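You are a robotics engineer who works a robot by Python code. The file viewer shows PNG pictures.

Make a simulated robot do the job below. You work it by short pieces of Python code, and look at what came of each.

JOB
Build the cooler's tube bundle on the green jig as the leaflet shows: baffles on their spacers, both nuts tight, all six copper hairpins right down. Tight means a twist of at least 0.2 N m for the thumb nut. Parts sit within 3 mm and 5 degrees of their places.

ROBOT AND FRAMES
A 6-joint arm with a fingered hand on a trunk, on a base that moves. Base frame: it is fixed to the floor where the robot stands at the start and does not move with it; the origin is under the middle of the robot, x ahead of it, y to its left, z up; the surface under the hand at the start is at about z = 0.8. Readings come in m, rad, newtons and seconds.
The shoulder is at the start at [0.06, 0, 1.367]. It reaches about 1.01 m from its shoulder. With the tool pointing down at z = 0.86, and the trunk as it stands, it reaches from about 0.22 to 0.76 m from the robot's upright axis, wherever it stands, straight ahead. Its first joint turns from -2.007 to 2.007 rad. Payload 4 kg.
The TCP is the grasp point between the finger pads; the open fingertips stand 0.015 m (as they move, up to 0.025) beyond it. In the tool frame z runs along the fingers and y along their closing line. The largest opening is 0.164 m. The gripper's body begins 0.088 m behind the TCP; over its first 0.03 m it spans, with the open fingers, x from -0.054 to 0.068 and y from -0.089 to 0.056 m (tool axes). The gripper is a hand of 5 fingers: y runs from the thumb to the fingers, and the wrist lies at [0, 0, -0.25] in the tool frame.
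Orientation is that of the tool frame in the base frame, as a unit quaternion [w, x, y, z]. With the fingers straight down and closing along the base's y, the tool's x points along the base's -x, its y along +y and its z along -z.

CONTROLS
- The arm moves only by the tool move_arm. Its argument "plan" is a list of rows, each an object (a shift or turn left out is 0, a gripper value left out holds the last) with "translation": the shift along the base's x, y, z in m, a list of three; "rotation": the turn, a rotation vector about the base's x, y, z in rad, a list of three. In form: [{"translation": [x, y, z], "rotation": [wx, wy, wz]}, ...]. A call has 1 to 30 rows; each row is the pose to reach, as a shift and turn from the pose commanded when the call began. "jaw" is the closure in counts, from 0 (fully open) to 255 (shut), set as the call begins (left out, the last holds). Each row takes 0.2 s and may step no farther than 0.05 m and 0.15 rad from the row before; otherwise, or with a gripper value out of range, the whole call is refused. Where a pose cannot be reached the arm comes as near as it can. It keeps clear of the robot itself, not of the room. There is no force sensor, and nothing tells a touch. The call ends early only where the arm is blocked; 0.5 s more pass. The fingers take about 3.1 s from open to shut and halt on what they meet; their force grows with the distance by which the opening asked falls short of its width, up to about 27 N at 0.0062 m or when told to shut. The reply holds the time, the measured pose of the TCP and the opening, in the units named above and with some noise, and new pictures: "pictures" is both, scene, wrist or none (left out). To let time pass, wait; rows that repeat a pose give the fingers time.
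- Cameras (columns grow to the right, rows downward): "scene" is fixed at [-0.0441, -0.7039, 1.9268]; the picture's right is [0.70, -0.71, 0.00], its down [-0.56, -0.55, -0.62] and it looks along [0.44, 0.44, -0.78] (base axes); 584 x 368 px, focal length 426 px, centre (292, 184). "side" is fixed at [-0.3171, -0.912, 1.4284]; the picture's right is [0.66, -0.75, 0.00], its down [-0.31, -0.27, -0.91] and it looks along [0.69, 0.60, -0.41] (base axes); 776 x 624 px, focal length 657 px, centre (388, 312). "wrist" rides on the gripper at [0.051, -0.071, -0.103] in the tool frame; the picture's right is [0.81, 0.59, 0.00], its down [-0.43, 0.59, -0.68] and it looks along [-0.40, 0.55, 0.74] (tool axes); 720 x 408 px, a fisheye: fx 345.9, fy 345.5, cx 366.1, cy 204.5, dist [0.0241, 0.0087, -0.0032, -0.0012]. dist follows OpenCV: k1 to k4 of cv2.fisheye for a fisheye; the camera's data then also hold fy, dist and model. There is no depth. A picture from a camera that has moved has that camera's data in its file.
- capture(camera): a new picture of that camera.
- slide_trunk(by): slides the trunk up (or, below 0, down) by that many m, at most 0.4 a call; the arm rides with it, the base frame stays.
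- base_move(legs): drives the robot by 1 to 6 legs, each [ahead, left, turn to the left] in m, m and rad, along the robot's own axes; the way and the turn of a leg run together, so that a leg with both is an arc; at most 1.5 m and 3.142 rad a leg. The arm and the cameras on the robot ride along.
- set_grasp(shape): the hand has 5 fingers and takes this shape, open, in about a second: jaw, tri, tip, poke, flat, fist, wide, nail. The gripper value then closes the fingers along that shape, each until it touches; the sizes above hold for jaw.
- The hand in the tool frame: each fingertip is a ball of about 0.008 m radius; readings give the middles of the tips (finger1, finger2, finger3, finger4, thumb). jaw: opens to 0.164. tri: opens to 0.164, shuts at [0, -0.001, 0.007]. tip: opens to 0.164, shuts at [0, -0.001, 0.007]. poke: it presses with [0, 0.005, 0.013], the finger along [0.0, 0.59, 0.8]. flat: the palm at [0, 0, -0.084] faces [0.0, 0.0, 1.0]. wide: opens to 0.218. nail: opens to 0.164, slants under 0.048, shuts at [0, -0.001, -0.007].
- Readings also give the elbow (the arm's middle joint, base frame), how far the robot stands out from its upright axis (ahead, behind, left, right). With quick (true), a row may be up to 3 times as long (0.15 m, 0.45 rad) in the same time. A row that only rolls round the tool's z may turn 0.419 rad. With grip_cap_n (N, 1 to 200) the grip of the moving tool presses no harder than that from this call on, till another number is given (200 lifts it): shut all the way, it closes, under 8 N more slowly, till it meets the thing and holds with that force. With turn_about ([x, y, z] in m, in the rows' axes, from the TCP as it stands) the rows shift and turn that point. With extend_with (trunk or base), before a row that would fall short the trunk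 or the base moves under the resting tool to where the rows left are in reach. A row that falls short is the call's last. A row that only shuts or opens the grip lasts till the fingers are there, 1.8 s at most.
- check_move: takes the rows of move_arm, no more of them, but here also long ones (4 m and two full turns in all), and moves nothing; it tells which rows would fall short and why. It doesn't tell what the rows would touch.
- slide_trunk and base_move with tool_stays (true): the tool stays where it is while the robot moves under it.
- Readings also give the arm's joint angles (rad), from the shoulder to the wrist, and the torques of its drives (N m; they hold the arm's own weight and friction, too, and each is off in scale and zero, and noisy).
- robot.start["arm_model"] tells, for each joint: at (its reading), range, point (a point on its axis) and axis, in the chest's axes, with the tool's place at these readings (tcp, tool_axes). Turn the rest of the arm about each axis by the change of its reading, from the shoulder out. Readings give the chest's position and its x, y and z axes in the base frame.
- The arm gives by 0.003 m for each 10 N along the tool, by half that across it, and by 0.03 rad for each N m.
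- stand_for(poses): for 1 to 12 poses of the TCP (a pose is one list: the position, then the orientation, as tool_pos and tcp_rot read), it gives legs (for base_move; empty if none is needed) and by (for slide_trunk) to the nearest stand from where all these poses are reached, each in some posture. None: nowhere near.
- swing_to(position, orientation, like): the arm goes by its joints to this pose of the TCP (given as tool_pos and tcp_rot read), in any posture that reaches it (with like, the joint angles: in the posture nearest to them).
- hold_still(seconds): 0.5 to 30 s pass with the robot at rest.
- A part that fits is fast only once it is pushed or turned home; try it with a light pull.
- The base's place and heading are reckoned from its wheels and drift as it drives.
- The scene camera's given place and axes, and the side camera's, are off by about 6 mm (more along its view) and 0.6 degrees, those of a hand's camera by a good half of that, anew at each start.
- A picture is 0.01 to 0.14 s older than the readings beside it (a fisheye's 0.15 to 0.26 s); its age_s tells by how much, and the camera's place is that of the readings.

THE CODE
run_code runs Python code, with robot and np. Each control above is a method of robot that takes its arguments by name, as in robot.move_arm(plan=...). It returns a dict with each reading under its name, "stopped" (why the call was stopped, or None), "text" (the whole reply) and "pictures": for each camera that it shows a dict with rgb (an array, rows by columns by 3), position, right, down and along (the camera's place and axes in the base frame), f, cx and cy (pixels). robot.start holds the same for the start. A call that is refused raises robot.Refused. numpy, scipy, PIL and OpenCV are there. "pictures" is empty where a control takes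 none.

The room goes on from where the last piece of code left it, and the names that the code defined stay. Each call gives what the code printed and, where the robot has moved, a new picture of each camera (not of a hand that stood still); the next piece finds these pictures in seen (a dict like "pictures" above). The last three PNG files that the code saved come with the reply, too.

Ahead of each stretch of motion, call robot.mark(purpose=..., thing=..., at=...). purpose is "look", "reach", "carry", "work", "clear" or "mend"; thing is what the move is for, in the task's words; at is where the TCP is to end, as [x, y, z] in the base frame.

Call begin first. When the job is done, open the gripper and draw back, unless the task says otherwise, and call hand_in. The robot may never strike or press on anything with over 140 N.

Request:
begin()

```text
The code runs in /workdir/runs/start0.
time_s: 0.0
tool_pos: [0.2888, 0.3878, 1.2602]
tcp_rot: [0.0, 0.0, 1.0, 0.0]
gripper_width: 0.1643
shape: jaw
fingertips: [[0.085, -0.0284, 0.0067], [0.0532, 0.0733, 0.0066], [-0.0529, 0.0729, 0.0072], [-0.0847, -0.0276, 0.007], [-0.0004, -0.0899, 0.0073]]
joint angles: [-1.037, 0.154, 0.0, 2.023, 0.0, 0.963, -0.534]
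joint torques: [-0.05, -9.99, -0.21, -11.92, -0.03, 0.1, 0.0]
elbow: [0.1073, 0.0816, 1.7096]
trunk travel left (down, up): [-0.895, 0.095]
robot x, y, heading: [-0.0002, 0.0033, 0.002]
stands out: [0.385, 0.308, 0.472, 0.308]
chest position: [0.0005, 0.0041, 1.3664]
chest axes: [[1.0, 0.0, -0.0004], [0.0, 1.0, -0.002], [0.0004, 0.002, 1.0]]
at 0 s; pictures: scene, wrist, side
```

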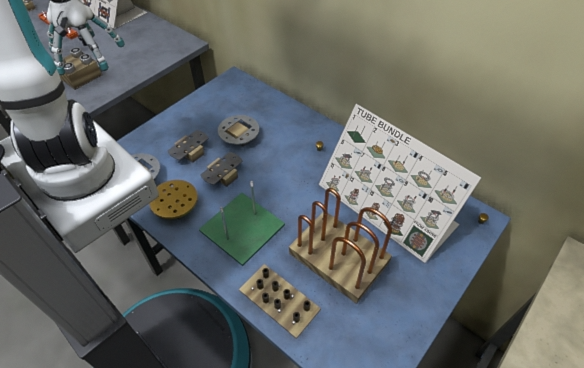

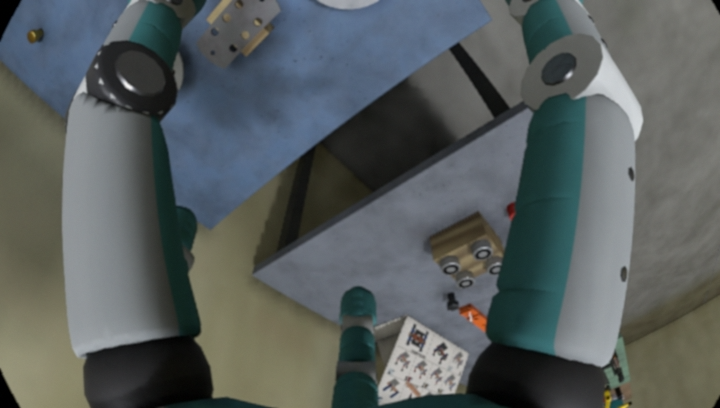

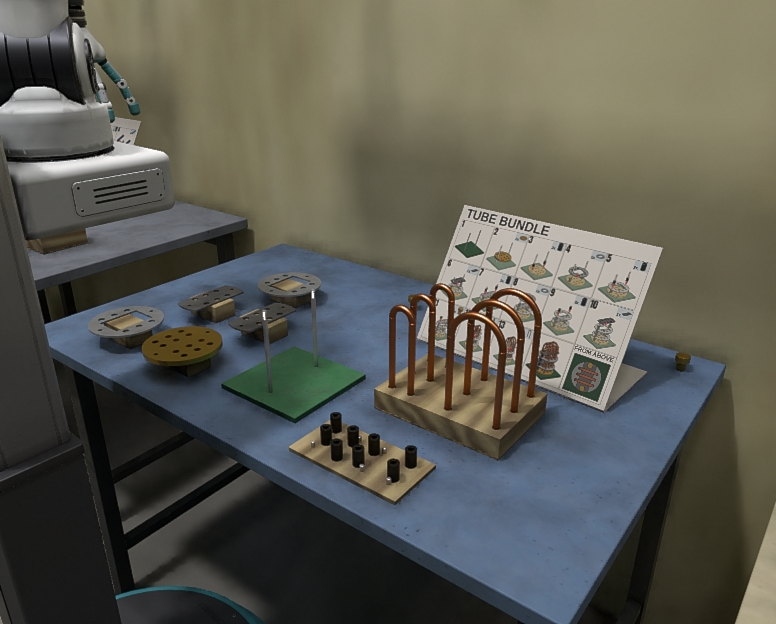

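```python
import numpy as np, cv2
from PIL import Image
print(robot.start.keys())
P=robot.start['pictures']
for k,v in P.items():
    print(k,{a:(b if a!='rgb' else b.shape) for a,b in v.items()})
print(robot.start['arm_model'])
def crop(img,x0,y0,x1,y1,s,name):
    c=cv2.resize(img[y0:y1,x0:x1],None,fx=s,fy=s,interpolation=cv2.INTER_CUBIC)
    Image.fromarray(c).save(name)
crop(P['side']['rgb'],400,190,680,420,5,'a.png')
crop(P['side']['rgb'],70,250,400,440,4,'b.png')
crop(P['scene']['rgb'],300,90,500,280,6,'c.png')
```

```text
dict_keys(['stopped', 'text', 'time_s', 'tool_pos', 'tcp_rot', 'gripper_width', 'shape', 'fingertips', 'joint angles', 'joint torques', 'elbow', 'trunk travel left (down, up)', 'robot x, y, heading', 'stands out', 'chest position', 'chest axes', 'pictures', 'arm_model'])
scene {'position': array([-0.0441, -0.7039,  1.9268]), 'right': array([ 0.7026, -0.7115,  0.    ]), 'down': array([-0.5582, -0.5512, -0.6201]), 'along': array([ 0.4413,  0.4357, -0.7845]), 'f': 425.6, 'cx': 292.0, 'cy': 184.0, 'age_s': 0.045, 'rgb': (368, 584, 3)}
wrist {'position': array([0.2374, 0.317 , 1.364 ]), 'right': array([-0.8087,  0.5883, -0.0014]), 'down': array([0.4328, 0.5965, 0.6759]), 'along': array([ 0.3985,  0.546 , -0.737 ]), 'f': 345.9, 'cx': 366.1, 'cy': 204.5, 'fy': 345.5, 'dist': array([ 0.0241,  0.0087, -0.0032, -0.0012]), 'model': 'fisheye', 'age_s': 0.173, 'rgb': (408, 720, 3)}
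side {'position': array([-0.3171, -0.912 ,  1.4284]), 'right': array([ 0.6584, -0.7526,  0.    ]), 'down': array([-0.3083, -0.2697, -0.9123]), 'along': array([ 0.6866,  0.6007, -0.4096]), 'f': 657.4, 'cx': 388.0, 'cy': 312.0, 'age_s': 0.02, 'rgb': (624, 776, 3)}
{'at': [-1.0369, 0.15376, 0.0, 2.02336, 0.00052, 0.96342, -0.53407], 'range': [[-1.95477, 1.95477], [-0.31416, 2.70526], [0.0, 0.0], [0.03491, 2.56563], [-2.86234, 2.86234], [-1.41372, 1.41372], [-3.00197, 3.00197]], 'point': [[0.0595, -0.0026, -0.0997], [0.0595, -0.0028, 0.0003], [0.0677, 0.011, 0.105], [0.1065, 0.0762, 0.3432], [0.1719, 0.1869, 0.3017], [0.2868, 0.3816, 0.1455], [0.2869, 0.3819, 0.0755]], 'axis': [[0.0004, 0.002, -1.0], [-0.8609, 0.5088, 0.0007], [0.0, 0.0, 0.0], [-0.8609, 0.5088, 0.0007], [0.4183, 0.7085, -0.5684], [-0.8607, 0.5091, 0.0012], [0.0004, 0.003, -1.0]], 'slides': [False, False, False, False, False, False, False], 'tcp': [0.2869, 0.3824, -0.1046], 'tool_axes': [[-1.0, 0.0, -0.0004], [0.0, 1.0, 0.003], [0.0004, 0.003, -1.0]]}
at 0 s; pictures: a.png, b.png, c.png
```

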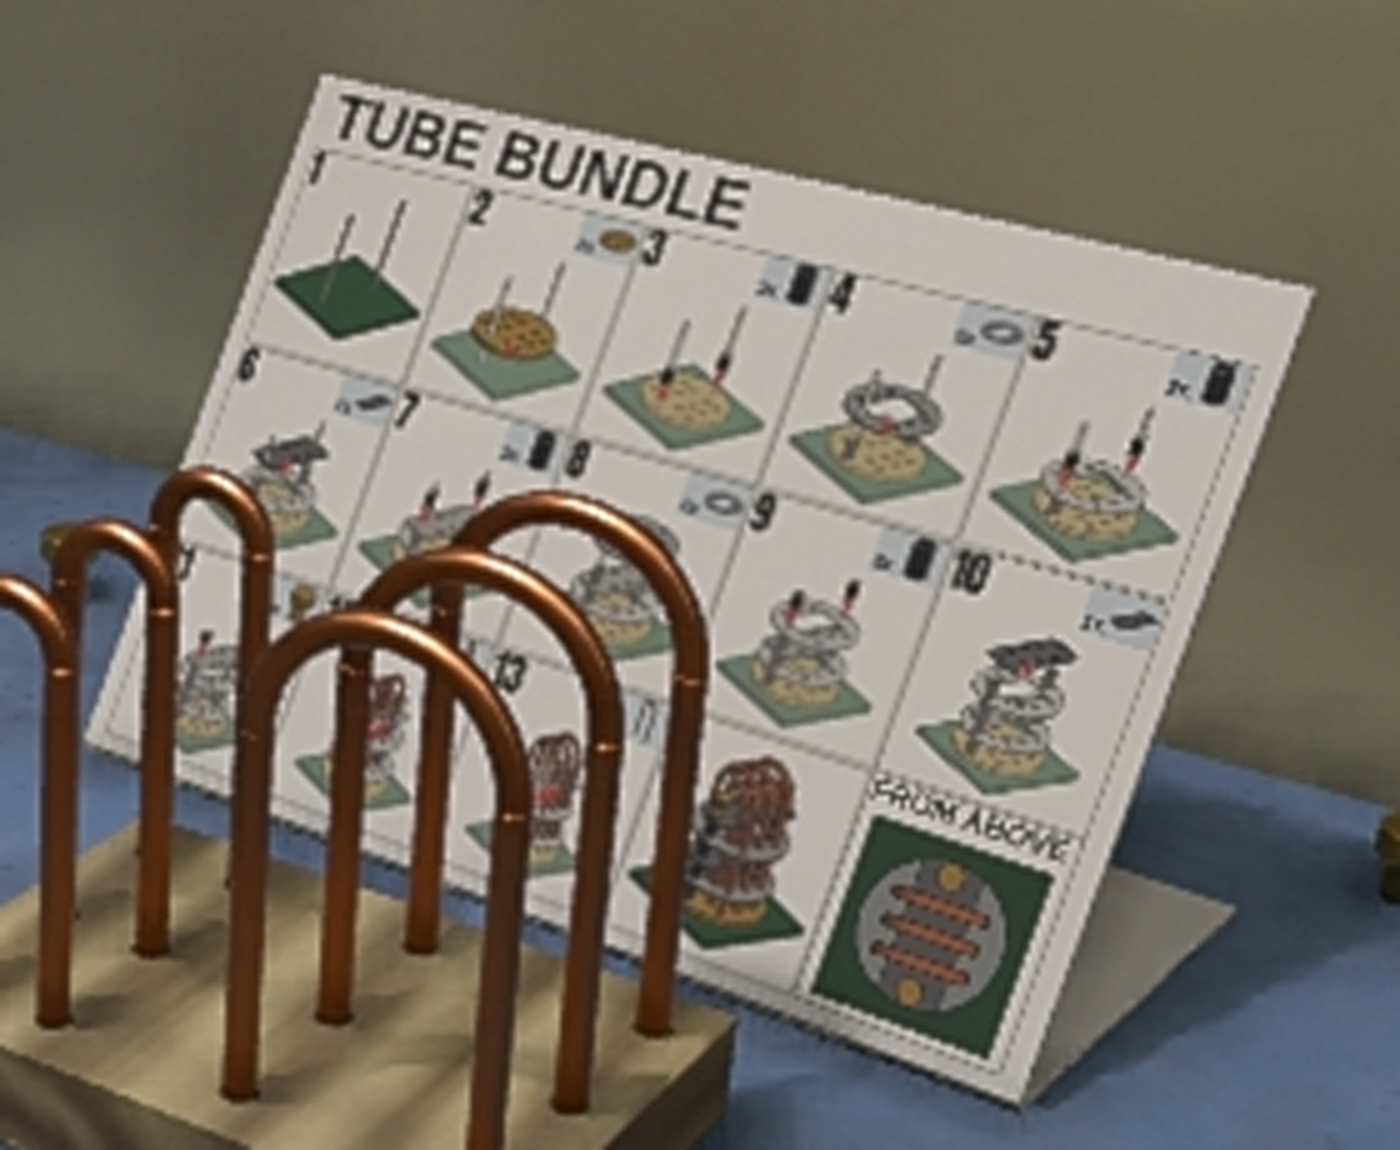

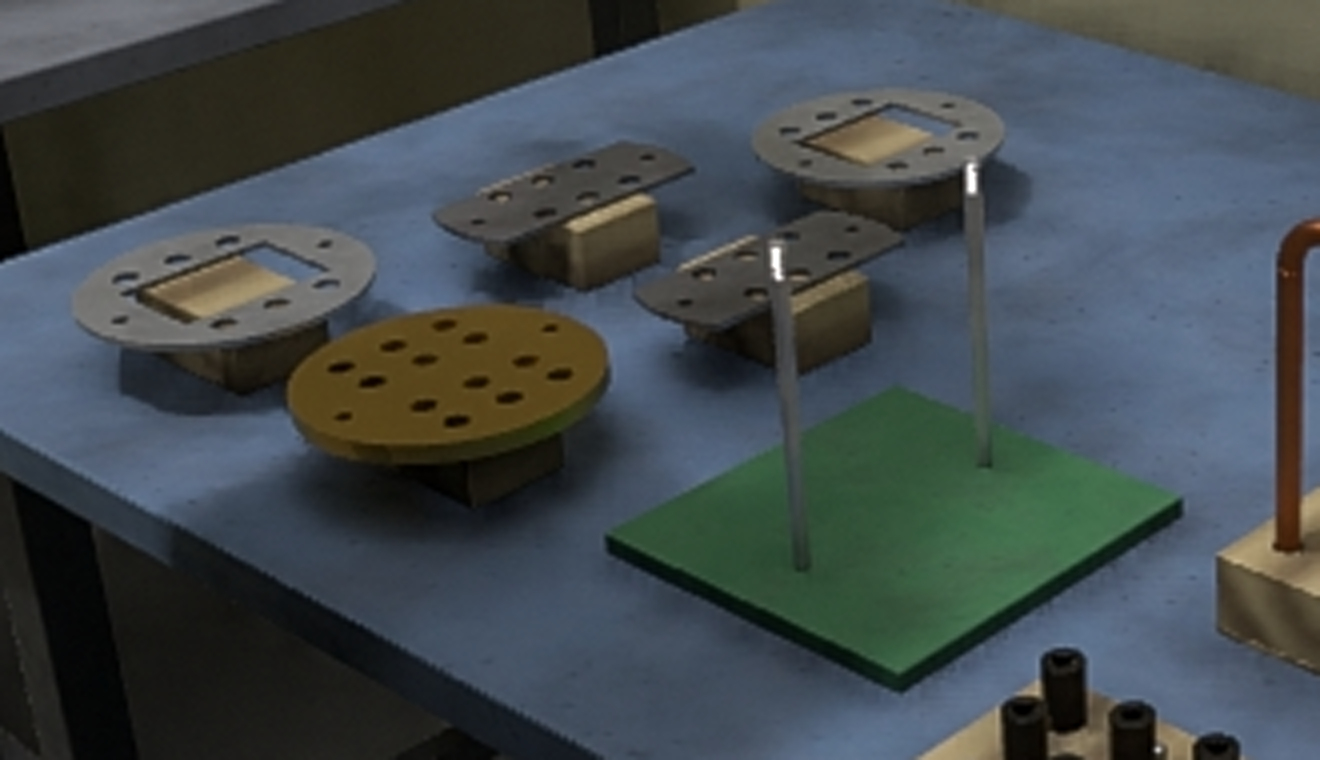

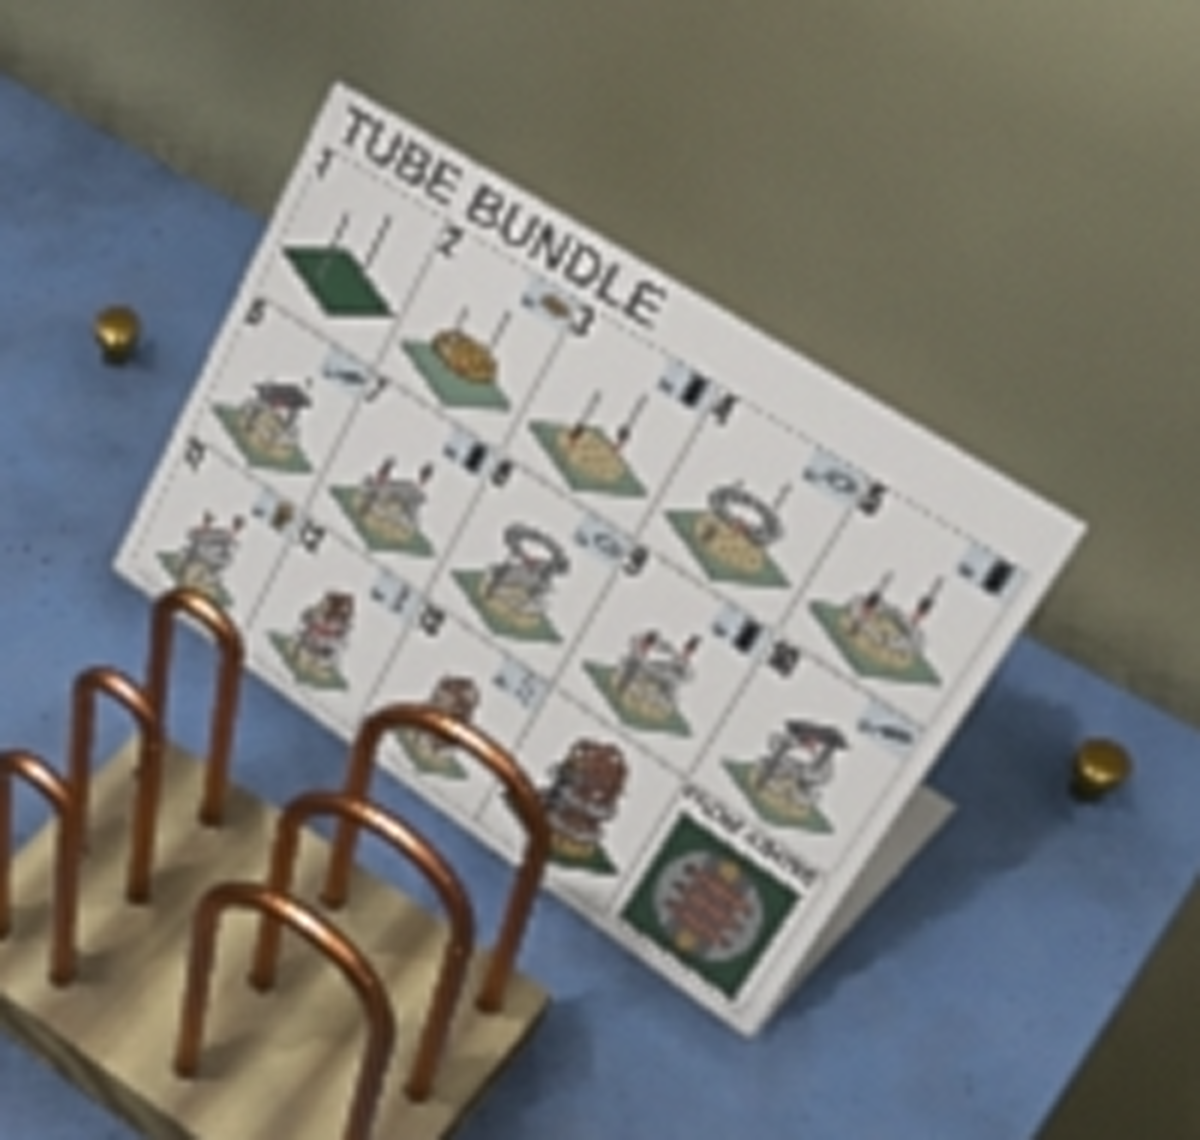

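```python
def avg(cam,n=8):
    ims=[]
    for i in range(n):
        r=robot.capture(camera=cam)
        p=r['pictures'][cam]
        ims.append(p['rgb'].astype(np.float32))
    p=dict(p); p['rgbf']=np.mean(ims,0); p['rgb']=np.clip(p['rgbf']+.5,0,255).astype(np.uint8)
    return p
import time
t=time.time()
S0=avg('side',12); C0=avg('scene',12)
print(time.time()-t)
Image.fromarray(S0['rgb']).save('side0.png');Image.fromarray(C0['rgb']).save('scene0.png')
def crop(img,x0,y0,x1,y1,s,name,g=1.0):
    c=cv2.resize(img[y0:y1,x0:x1],None,fx=s,fy=s,interpolation=cv2.INTER_CUBIC)
    if g!=1: c=(255*(np.clip(c,0,255)/255.)**g)
    Image.fromarray(np.clip(c,0,255).astype(np.uint8)).save(name)
crop(S0['rgb'],280,395,450,510,8,'a.png',0.7)
crop(C0['rgb'],230,255,330,345,10,'b.png',0.7)
crop(C0['rgb'],125,100,295,275,7,'c.png',0.8)
print(robot.capture(camera='side')['text'])
```

```text
8.423407554626465
taken
at 0 s; pictures: a.png, b.png, c.png
```

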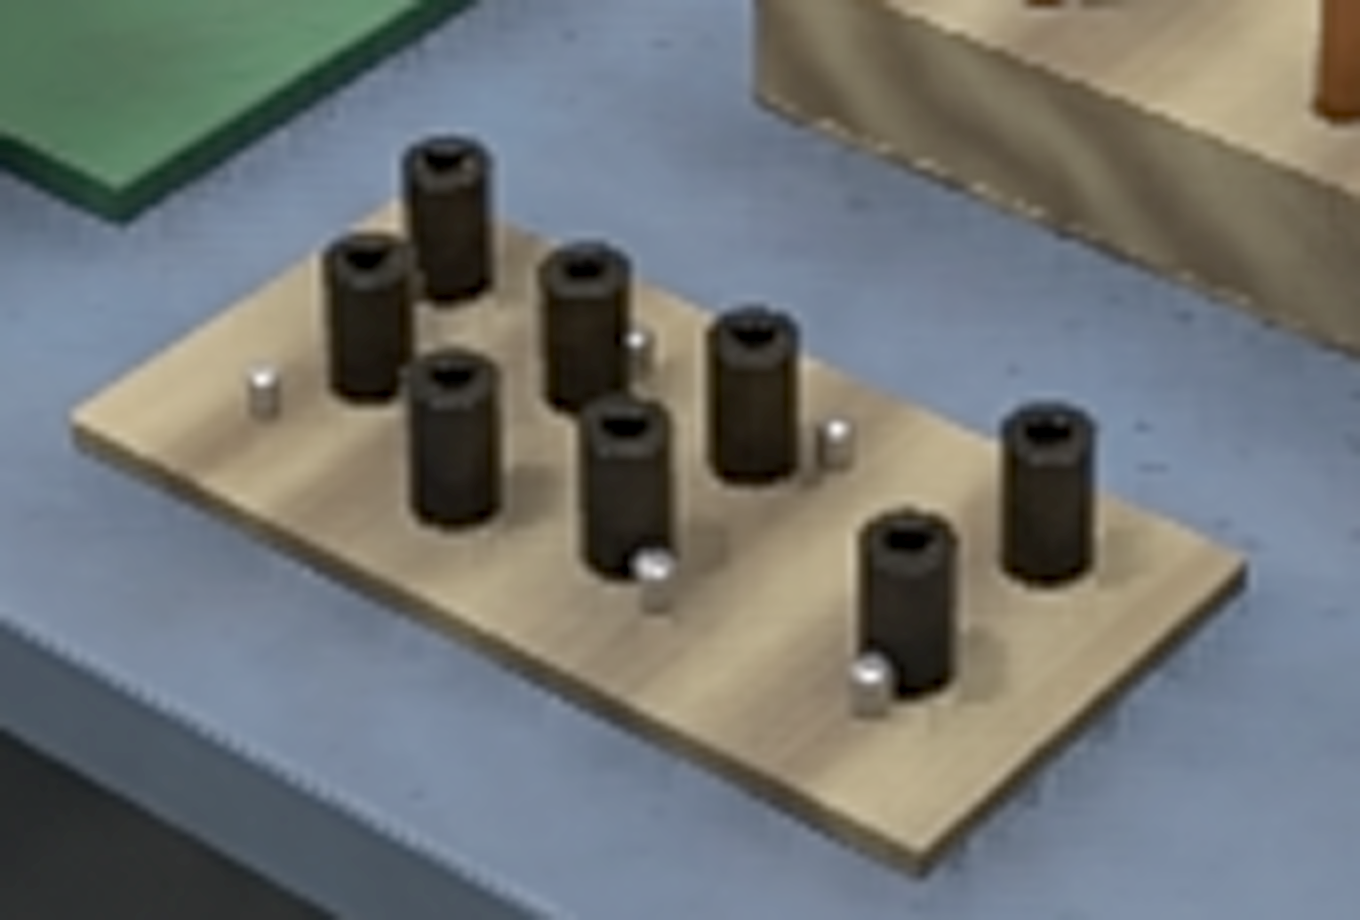

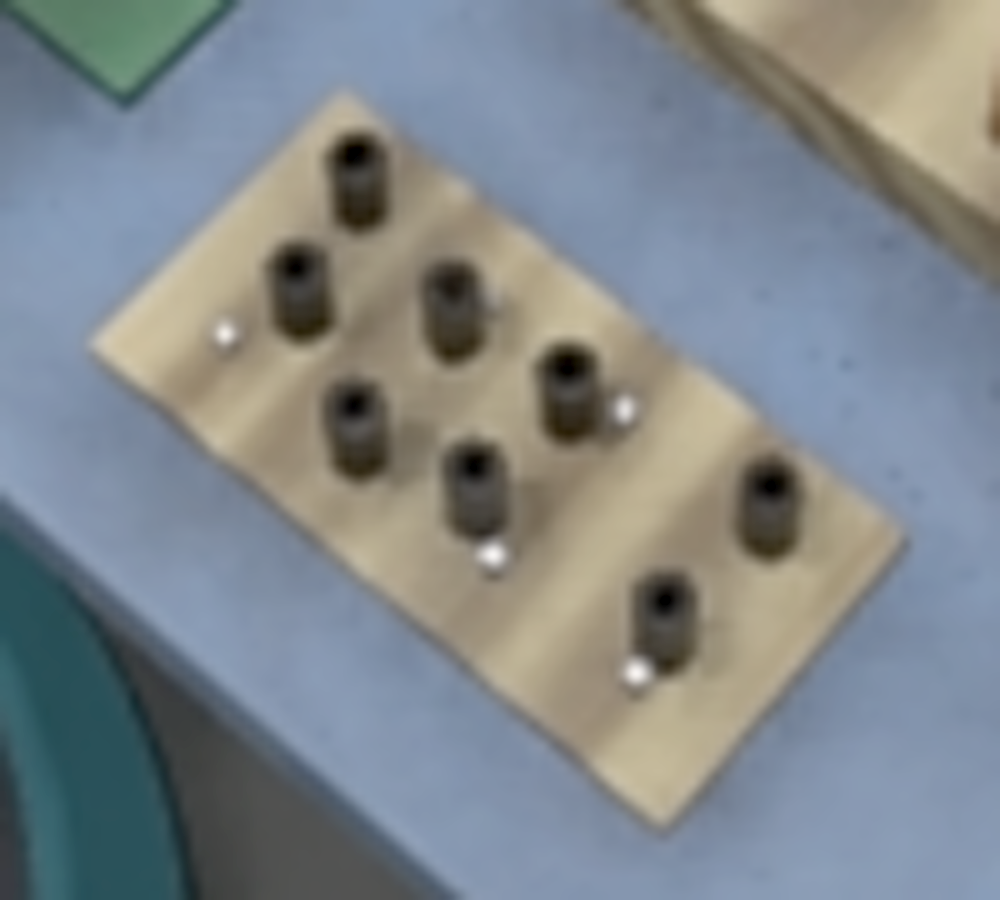

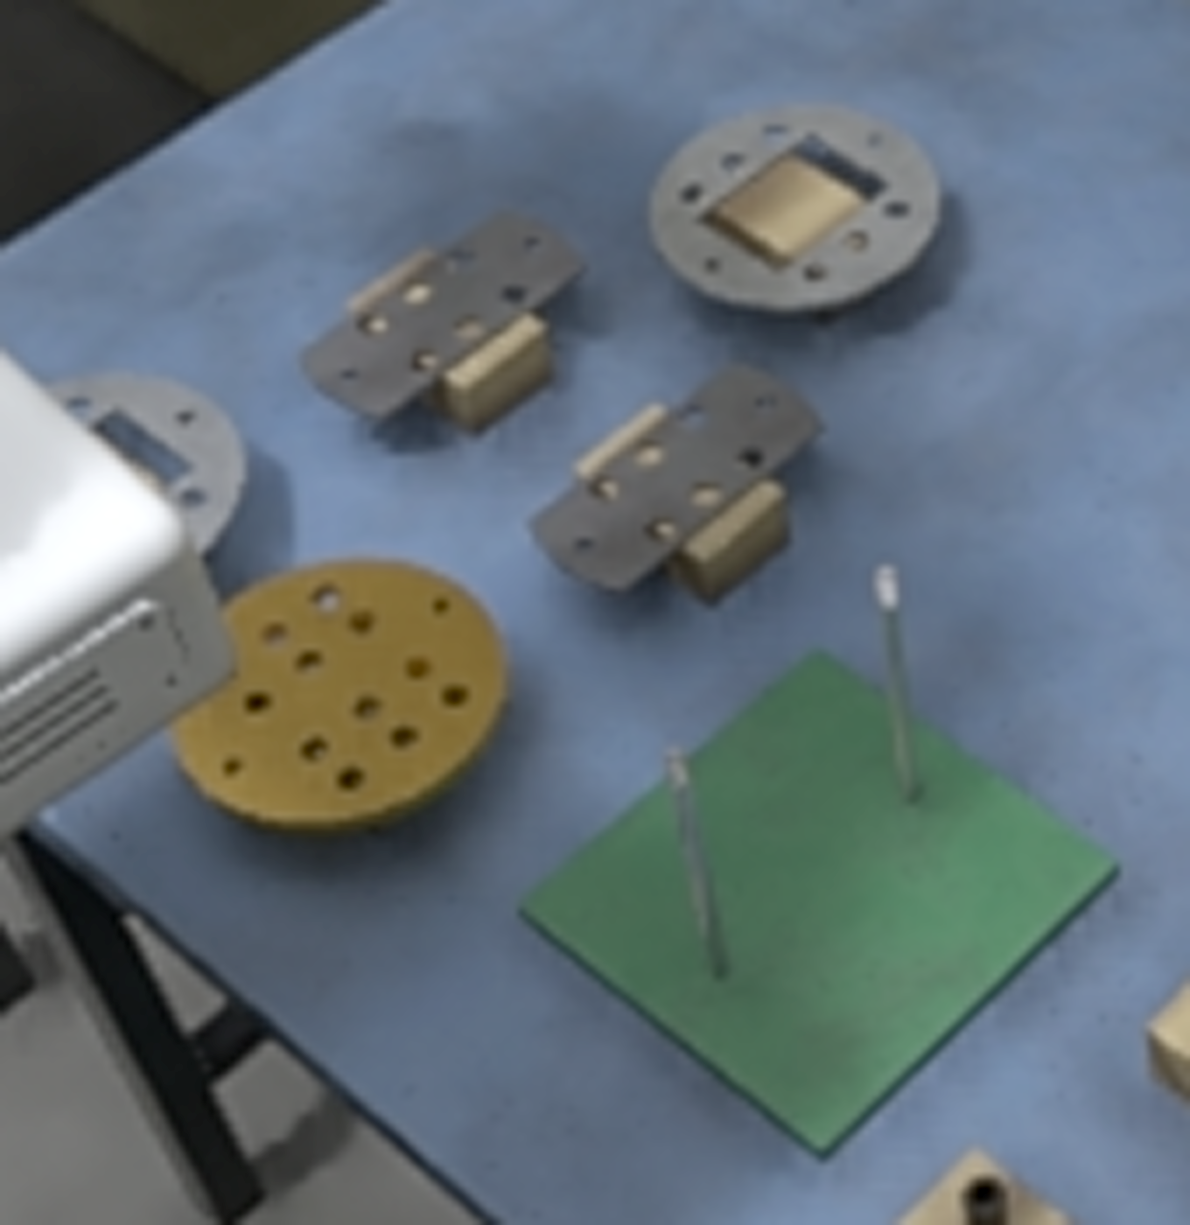

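```python
from scipy.spatial.transform import Rotation as Rot
from scipy.optimize import least_squares
np.set_printoptions(precision=4,suppress=True,linewidth=150)
def camR(c):
    M=np.array([c['right'],c['down'],c['along']],float)
    U,_,Vt=np.linalg.svd(M); return U@Vt
def proj(c,P):
    P=np.asarray(P,float); q=(P-np.array(c['position']))@camR(c).T
    if c.get('model')=='fisheye':
        r=np.hypot(q[...,0],q[...,1]); th=np.arctan2(r,q[...,2]); k=c['dist']
        td=th*(1+k[0]*th**2+k[1]*th**4+k[2]*th**6+k[3]*th**8); s=td/np.maximum(r,1e-12)
        return np.stack([c['cx']+c['f']*s*q[...,0],c['cy']+c['fy']*s*q[...,1]],-1)
    return np.stack([c['cx']+c['f']*q[...,0]/q[...,2],c['cy']+c['f']*q[...,1]/q[...,2]],-1)
def ray(c,uv):
    u,v=uv
    if c.get('model')=='fisheye':
        x=(u-c['cx'])/c['f']; y=(v-c['cy'])/c['fy']; td=np.hypot(x,y); th=td; k=c['dist']
        for i in range(30): th=td/(1+k[0]*th**2+k[1]*th**4+k[2]*th**6+k[3]*th**8)
        d=np.array([np.sin(th)*x/max(td,1e-12),np.sin(th)*y/max(td,1e-12),np.cos(th)])
    else:
        d=np.array([(u-c['cx'])/c['f'],(v-c['cy'])/c['f'],1.]); d/=np.linalg.norm(d)
    return np.array(c['position'],float),camR(c).T@d
def onz(c,uv,z):
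    o,d=ray(c,uv); return o+d*(z-o[2])/d[2]
def tri(*obs):
    A=np.zeros((3,3));b=np.zeros(3)
    for c,uv in obs:
        o,d=ray(c,uv); M=np.eye(3)-np.outer(d,d); A+=M;b+=M@o
    X=np.linalg.solve(A,b)
    return X,[np.round(proj(c,X)-uv,1) for c,uv in obs]
def cc(X,Y): return (125+X/7,100+Y/7)
def sb(X,Y): return (70+X/4,250+Y/4)
def sa(X,Y): return (280+X/8,395+Y/8)
def cb(X,Y): return (230+X/10,255+Y/10)
pts={'jigL':(cc(518,908),sb(606,538)),'jigF':(cc(820,647),sb(897,386)),'jigR':(cc(1120,868),sb(1183,498)),'jigN':(cc(824,1153),sb(902,676)),
'rodA_b':(cc(720,973),sb(801,570)),'rodA_t':(cc(676,752),sb(776,240)),'rodB_b':(cc(913,798),sb(985,465)),'rodB_t':(cc(885,568),sb(971,160)),
'sheet_a':(cc(232,767),sb(343,416)),'sheet_b':(cc(441,606),sb(549,328)),
'strip1_a':(cc(584,544),sb(684,302)),'strip1_b':(cc(765,401),sb(851,229)),
'strip2_a':(cc(349,373),sb(477,222)),'strip2_b':(cc(531,242),sb(647,157)),
'ring2_a':(cc(712,265),sb(805,163)),'ring2_b':(cc(874,138),sb(948,105)),
'ring1_b':(cc(185,416),sb(324,244)),
'trayL':(cb(90,343),sa(72,418)),'trayR':(cb(908,535),sa(1246,560)),'trayN':(cb(662,828),sa(920,855)),
'sp0':(cb(356,152),sa(446,158)),'sp1':(cb(297,264),sa(367,257)),'sp2':(cb(452,283),sa(584,267)),'sp3':(cb(354,403),sa(452,375)),
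'sp4':(cb(568,366),sa(753,332)),'sp5':(cb(475,464),sa(625,424)),'sp6':(cb(772,481),sa(1049,428)),'sp7':(cb(665,597),sa(907,538)),
'peg0':(cb(225,330),sa(263,375)),'peg1':(cb(492,552),sa(654,562)),'peg2':(cb(635,670),sa(870,668)),
'nut1':((300+117/6,90+322/6),None),'nut2':((300+1101/6,90+762/6),(683,356))}
for k,(a,b) in pts.items():
    if b is None: print(k,onz(C0,a,0.83)); continue
    print(k,*tri((C0,a),(S0,b)))
crop(S0['rgb'],360,270,560,470,6,'a.png',0.8)
crop(C0['rgb'],280,175,400,310,9,'b.png',0.8)
crop(S0['rgb'],660,335,705,385,20,'c.png',0.7)
```

```text
jigL [ 0.2499 -0.0206  0.8321] [array([ 0.5, -0. ]), array([-0.8, -0. ])]
jigF [ 0.4347 -0.006   0.8315] [array([0.2, 0. ]), array([-0.4, -0. ])]
jigR [ 0.4462 -0.19    0.8318] [array([0., 0.]), array([-0.1, -0. ])]
jigN [ 0.265  -0.2018  0.8307] [array([0.2, 0. ]), array([-0.3, -0. ])]
rodA_b [ 0.29   -0.1072  0.8317] [array([0.3, 0. ]), array([-0.6, -0. ])]
rodA_t [ 0.2945 -0.1036  0.9864] [array([0.3, 0. ]), array([-0.5, -0. ])]
rodB_b [ 0.4078 -0.0987  0.8317] [array([0.2, 0. ]), array([-0.3, -0. ])]
rodB_t [ 0.4147 -0.0906  0.9816] [array([0.5, 0. ]), array([-0.8, -0.1])]
sheet_a [0.1969 0.0976 0.8733] [array([ 0.7, -0. ]), array([-1.2, -0.1])]
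sheet_b [0.3131 0.1062 0.8721] [array([0.5, 0. ]), array([-0.8, -0.1])]
strip1_a [0.3838 0.0945 0.8645] [array([0.5, 0. ]), array([-0.8, -0.1])]
strip1_b [0.5005 0.1036 0.8631] [array([0.4, 0. ]), array([-0.7, -0. ])]
strip2_a [0.3708 0.2574 0.8657] [array([0.7, 0. ]), array([-1.1, -0.1])]
strip2_b [0.4875 0.266  0.8651] [array([0.7, 0. ]), array([-1.1, -0.1])]
ring2_a [0.5398 0.1891 0.8659] [array([0.5, 0. ]), array([-0.7, -0.1])]
ring2_b [0.6595 0.2024 0.8628] [array([0.6, 0. ]), array([-0.8, -0.1])]
ring1_b [0.299  0.2879 0.868 ] [array([0.7, 0. ]), array([-1.1, -0.1])]
trayL [ 0.2089 -0.2501  0.8285] [array([0.2, 0. ]), array([-0.4, -0. ])]
trayR [ 0.3262 -0.4447  0.8255] [array([-0.5, -0.1]), array([1., 0.])]
trayN [ 0.224  -0.4527  0.8267] [array([-0.4, -0. ]), array([0.8, 0. ])]
sp0 [ 0.2909 -0.2705  0.8555] [array([0., 0.]), array([-0., -0.])]
sp1 [ 0.2568 -0.2835  0.8555] [array([0., 0.]), array([-0., -0.])]
sp2 [ 0.2824 -0.317   0.8551] [array([-0.1, -0. ]), array([0.2, 0. ])]
sp3 [ 0.2401 -0.3237  0.856 ] [array([-0.1, -0. ]), array([0.1, 0. ])]
sp4 [ 0.2873 -0.3564  0.8558] [array([-0.2, -0. ]), array([0.4, 0. ])]
sp5 [ 0.2506 -0.3583  0.8558] [array([-0.2, -0. ]), array([0.4, 0. ])]
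sp6 [ 0.3023 -0.4164  0.8544] [array([-0.4, -0. ]), array([0.8, 0. ])]
sp7 [ 0.2601 -0.4185  0.855 ] [array([-0.4, -0. ]), array([0.7, 0. ])]
peg0 [ 0.2351 -0.2765  0.8367] [array([0., 0.]), array([-0.1, -0. ])]
peg1 [ 0.242  -0.3732  0.8375] [array([-0.2, -0. ]), array([0.4, 0. ])]
peg2 [ 0.246  -0.4219  0.8369] [array([-0.3, -0. ]), array([0.6, 0. ])]
nut1 [ 0.7714 -0.0359  0.83  ]
nut2 [ 0.8877 -0.6071  0.8393] [array([-0.7, -0.1]), array([ 1.1, -0. ])]
at 0 s; pictures: a.png, b.png, c.png
```

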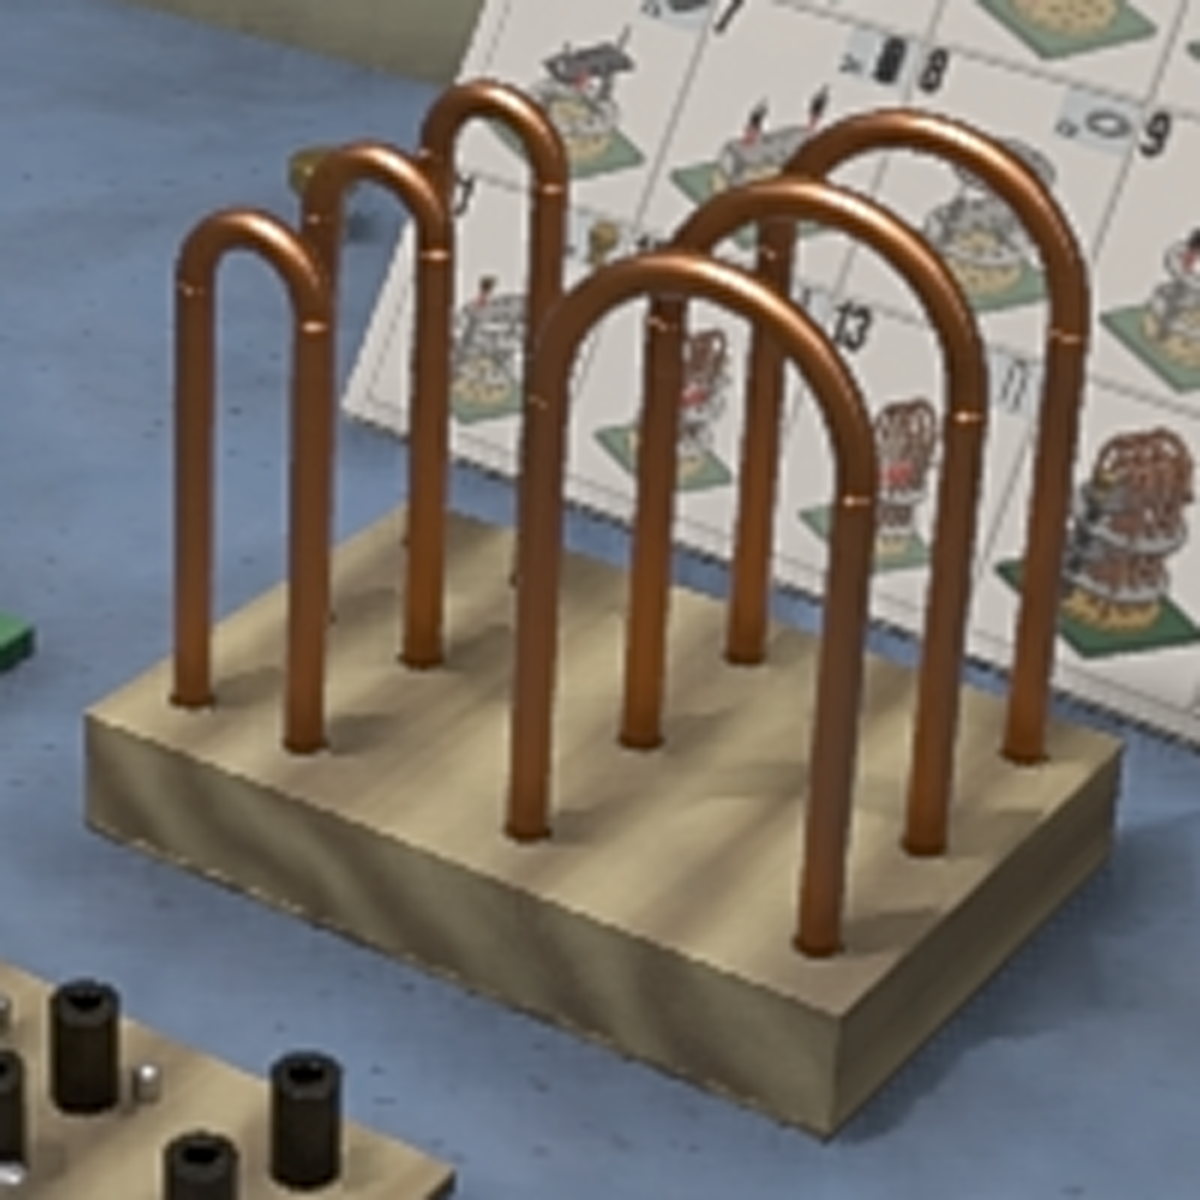

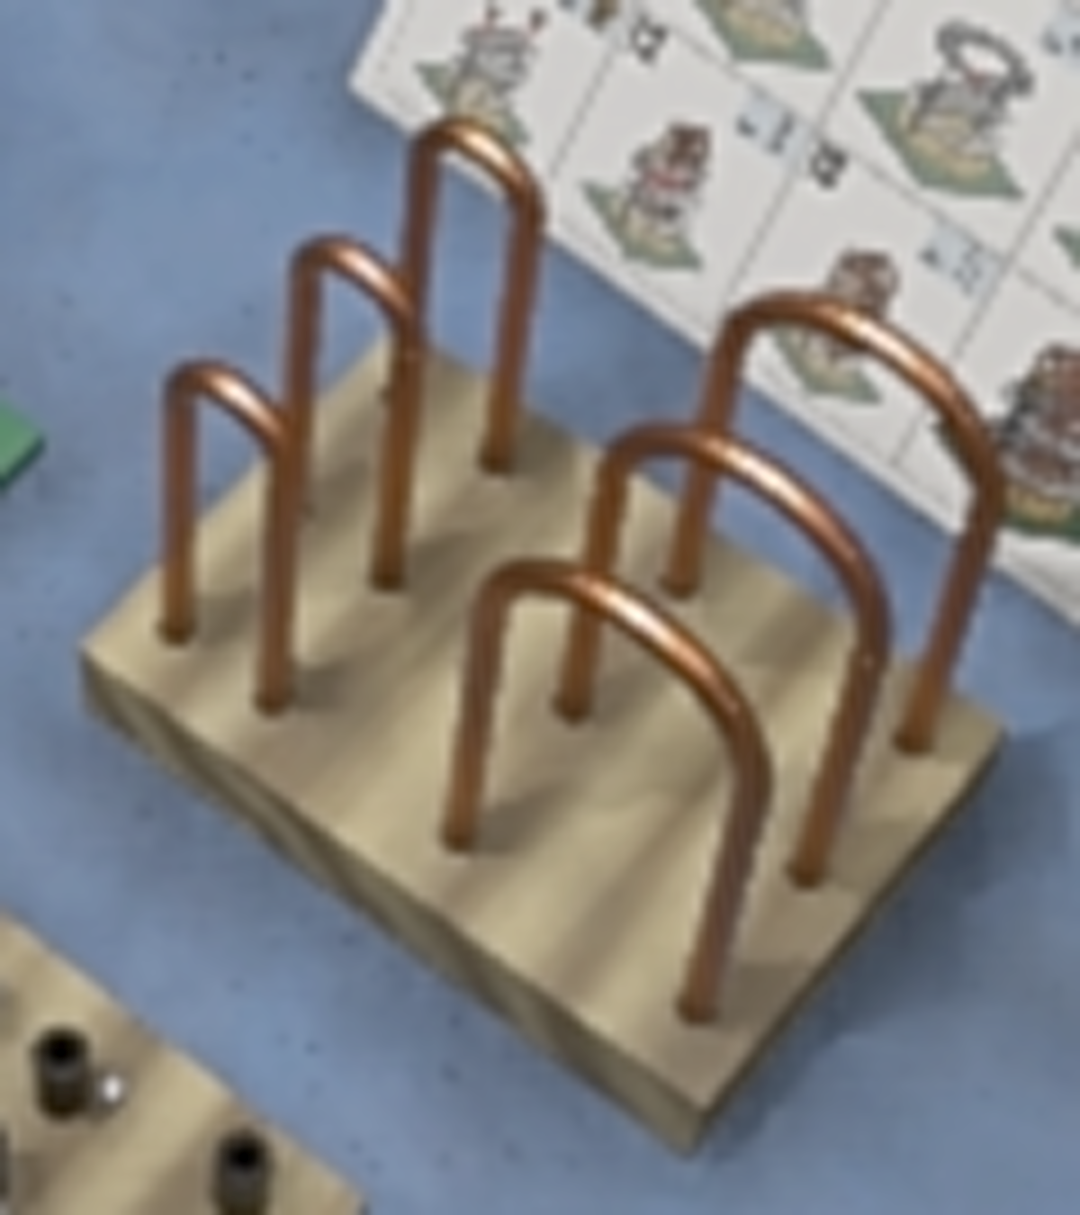

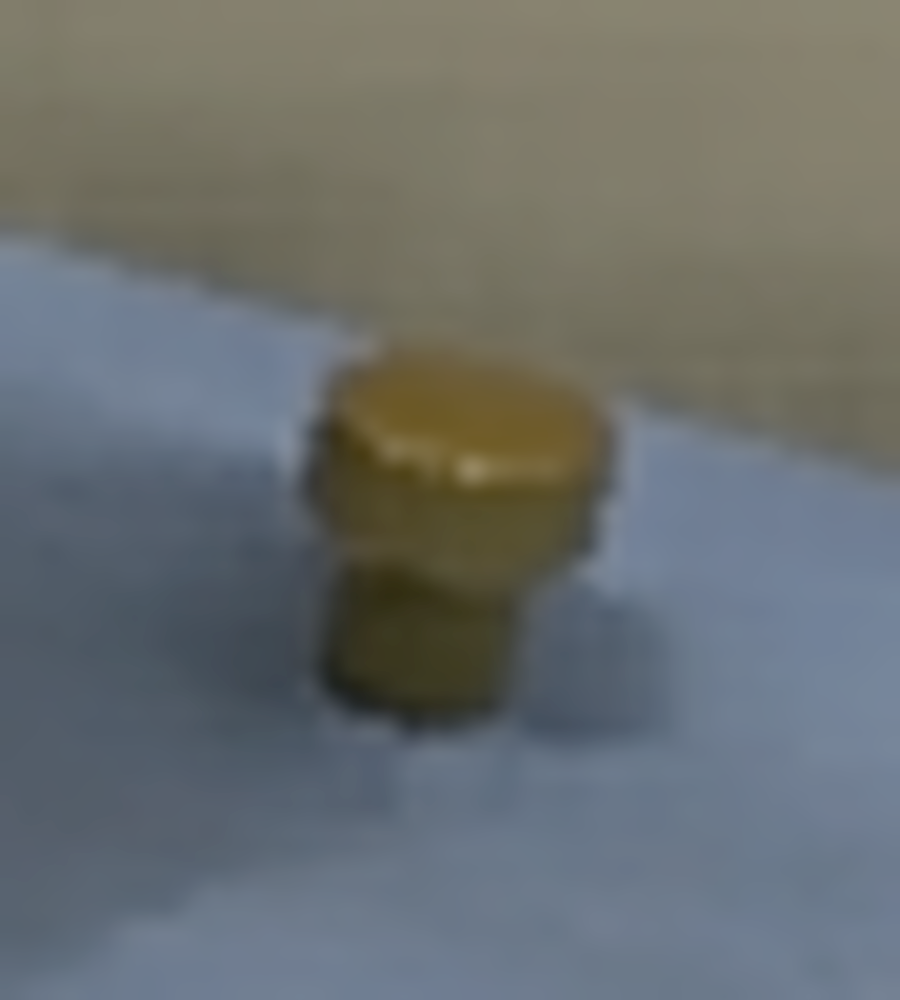

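```python
rs=[robot.capture(camera='wrist') for i in range(6)]
print(rs[0].keys())
for r in rs:
    p=r['pictures']['wrist']; print(p['position'],p['right'],p['down'],p['along'],p['age_s'])
p0=np.array(robot.start['tool_pos'])
for tgt in [(0.255,0.10,0.86),(0.255,0.10,1.0),(0.255,0.10,1.08),(0.24,0.28,0.86),(0.35,-0.10,1.0),(0.35,-0.10,1.18),(0.29,-0.107,1.0),(0.25,-0.3,0.84),(0.79,-0.02,0.83)]:
    r=robot.check_move(plan=[{'translation':list(np.array(tgt)-p0)}])
    print(tgt,r['text'])
print(r.keys())
```

```text
dict_keys(['stopped', 'text', 'taken', 'pictures'])
[0.2374 0.317  1.364 ] [-0.8087  0.5883 -0.0014] [0.4328 0.5965 0.6759] [ 0.3985  0.546  -0.737 ] 0.173
[0.2374 0.317  1.364 ] [-0.8087  0.5883 -0.0014] [0.4328 0.5965 0.6759] [ 0.3985  0.546  -0.737 ] 0.173
[0.2374 0.317  1.364 ] [-0.8087  0.5883 -0.0014] [0.4328 0.5965 0.6759] [ 0.3985  0.546  -0.737 ] 0.173
[0.2374 0.317  1.364 ] [-0.8087  0.5883 -0.0014] [0.4328 0.5965 0.6759] [ 0.3985  0.546  -0.737 ] 0.173
[0.2374 0.317  1.364 ] [-0.8087  0.5883 -0.0014] [0.4328 0.5965 0.6759] [ 0.3985  0.546  -0.737 ] 0.173
[0.2374 0.317  1.364 ] [-0.8087  0.5883 -0.0014] [0.4328 0.5965 0.6759] [ 0.3985  0.546  -0.737 ] 0.173
(0.255, 0.1, 0.86) every row is in reach
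fingertips at the last pose, as now bent (base frame): [[0.169, 0.07, 0.854], [0.201, 0.171, 0.854], [0.307, 0.171, 0.854], [0.339, 0.07, 0.854], [0.254, 0.008, 0.854]]
(0.255, 0.1, 1.0) would fall short: row 1 (row 1: joint 3 at its end (1 is at the shoulder); short by 0.151 m and 0.0 rad; no clear posture reaches the last pose from here; it does with the base -0.1 m ahead and 0.0 to the left; it does with the tool turned by [-0.192, 0.192, 0.0] rad about the base axes; with extend_with the robot looks for a place from which the rows are in reach)
fingertips at the last pose, as now bent (base frame): [[0.169, 0.07, 0.994], [0.201, 0.171, 0.994], [0.307, 0.171, 0.994], [0.339, 0.07, 0.994], [0.254, 0.008, 0.994]]
(0.255, 0.1, 1.08) would fall short: row 1 (row 1: joint 3 at its end (1 is at the shoulder); short by 0.132 m and 0.0 rad; no clear posture reaches the last pose from here; it does with the base -0.1 m ahead and 0.0 to the left; it does with the tool turned by [-0.524, 0.0, 0.0] rad about the base axes; with extend_with the robot looks for a place from which the rows are in reach)
fingertips at the last pose, as now bent (base frame): [[0.169, 0.07, 1.074], [0.201, 0.171, 1.074], [0.307, 0.171, 1.074], [0.339, 0.07, 1.074], [0.254, 0.008, 1.074]]
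(0.24, 0.28, 0.86) every row is in reach
fingertips at the last pose, as now bent (base frame): [[0.154, 0.25, 0.854], [0.186, 0.351, 0.854], [0.292, 0.351, 0.854], [0.324, 0.25, 0.854], [0.239, 0.188, 0.854]]
(0.35, -0.1, 1.0) would fall short: row 1 (row 1: joint 3 at its end (1 is at the shoulder); short by 0.275 m and 0.0 rad; another posture of the arm reaches the last pose; with extend_with the robot looks for a place from which the rows are in reach)
fingertips at the last pose, as now bent (base frame): [[0.264, -0.13, 0.994], [0.296, -0.029, 0.994], [0.402, -0.029, 0.994], [0.434, -0.13, 0.994], [0.349, -0.192, 0.994]]
(0.35, -0.1, 1.18) would fall short: row 1 (row 1: joint 3 at its end (1 is at the shoulder); short by 0.186 m and 0.0 rad; another posture of the arm reaches the last pose; with extend_with the robot looks for a place from which the rows are in reach)
fingertips at the last pose, as now bent (base frame): [[0.264, -0.13, 1.174], [0.296, -0.029, 1.174], [0.402, -0.029, 1.174], [0.434, -0.13, 1.174], [0.349, -0.192, 1.174]]
(0.29, -0.107, 1.0) would fall short: row 1 (row 1: joint 3 at its end (1 is at the shoulder); short by 0.331 m and 0.0 rad; the last pose is in reach with the trunk moved by 0.05 m; with extend_with the robot looks for a place from which the rows are in reach)
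fingertips at the last pose, as now bent (base frame): [[0.204, -0.137, 0.994], [0.236, -0.036, 0.994], [0.342, -0.036, 0.994], [0.374, -0.137, 0.994], [0.289, -0.199, 0.994]]
(0.25, -0.3, 0.84) would fall short: row 1 (row 1: joint 3 at its end (1 is at the shoulder); short by 0.587 m and 0.0 rad; another posture of the arm reaches the last pose; with extend_with the robot looks for a place from which the rows are in reach)
fingertips at the last pose, as now bent (base frame): [[0.164, -0.33, 0.834], [0.196, -0.229, 0.834], [0.302, -0.229, 0.834], [0.334, -0.33, 0.834], [0.249, -0.392, 0.834]]
(0.79, -0.02, 0.83) would fall short: row 1 (row 1: the arm is stretched; short by 0.025 m and 0.0 rad; the last pose is in reach with the trunk moved by -0.1 m; with extend_with the robot looks for a place from which the rows are in reach)
fingertips at the last pose, as now bent (base frame): [[0.704, -0.05, 0.824], [0.736, 0.051, 0.824], [0.842, 0.051, 0.824], [0.874, -0.05, 0.824], [0.789, -0.112, 0.824]]
dict_keys(['stopped', 'text', 'would fall short', 'fingertips at the last pose, as now bent (base frame)', 'pictures'])
at 0 s; pictures: scene, wrist, side
```

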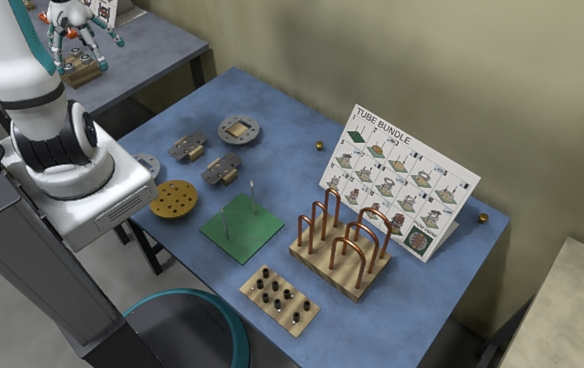

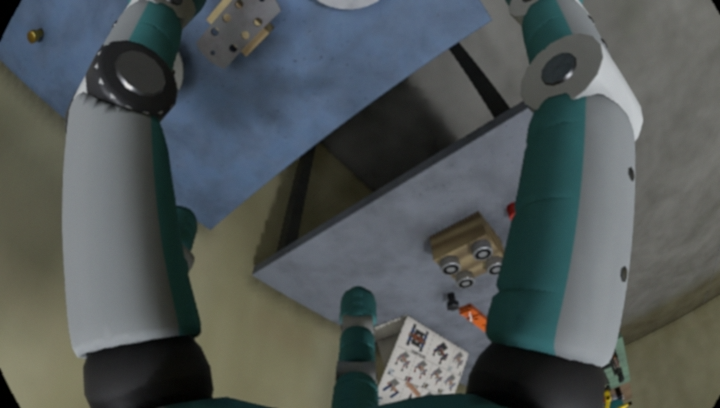

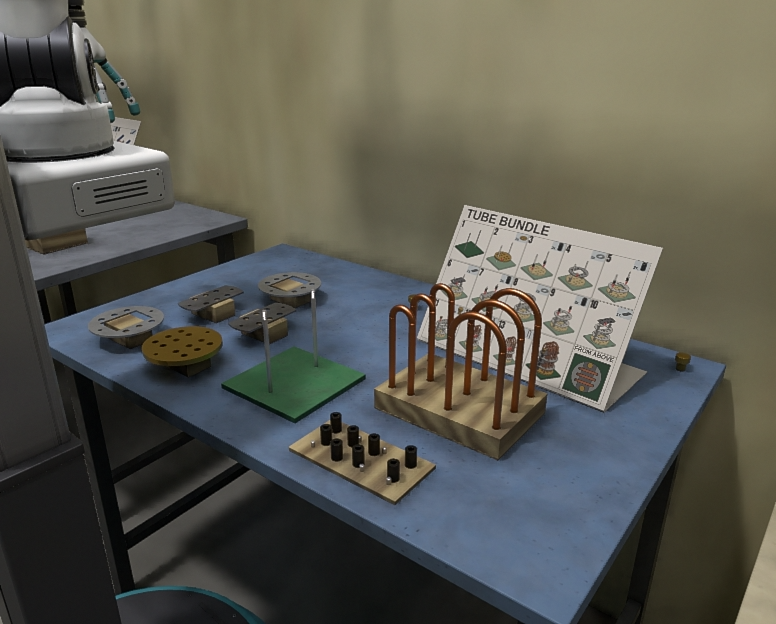

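```python
crop(C0['rgb'],30,0,150,100,10,'a.png',0.8)
# rectify leaflet from side and scene
def rect(img,q,name):
    W,H=1500,1000
    M=cv2.getPerspectiveTransform(np.float32(q)-0.5,np.float32([[0,0],[W,0],[W,H],[0,H]]))
    Image.fromarray(np.clip(cv2.warpPerspective(img,M,(W,H),flags=cv2.INTER_CUBIC),0,255).astype(np.uint8)).save(name)
rect(S0['rgbf'],[(400+322/5,190+75/5),(400+1315/5,190+290/5),(400+1022/5,190+1108/5),(400+85/5,190+745/5)],'b.png')
rect(C0['rgbf'],[(300+337/6,90+82/6),(300+1087/6,90+525/6),(300+752/6,90+1037/6),(300+112/6,90+570/6)],'c.png')
```

```text
at 0 s; pictures: a.png, b.png, c.png
```

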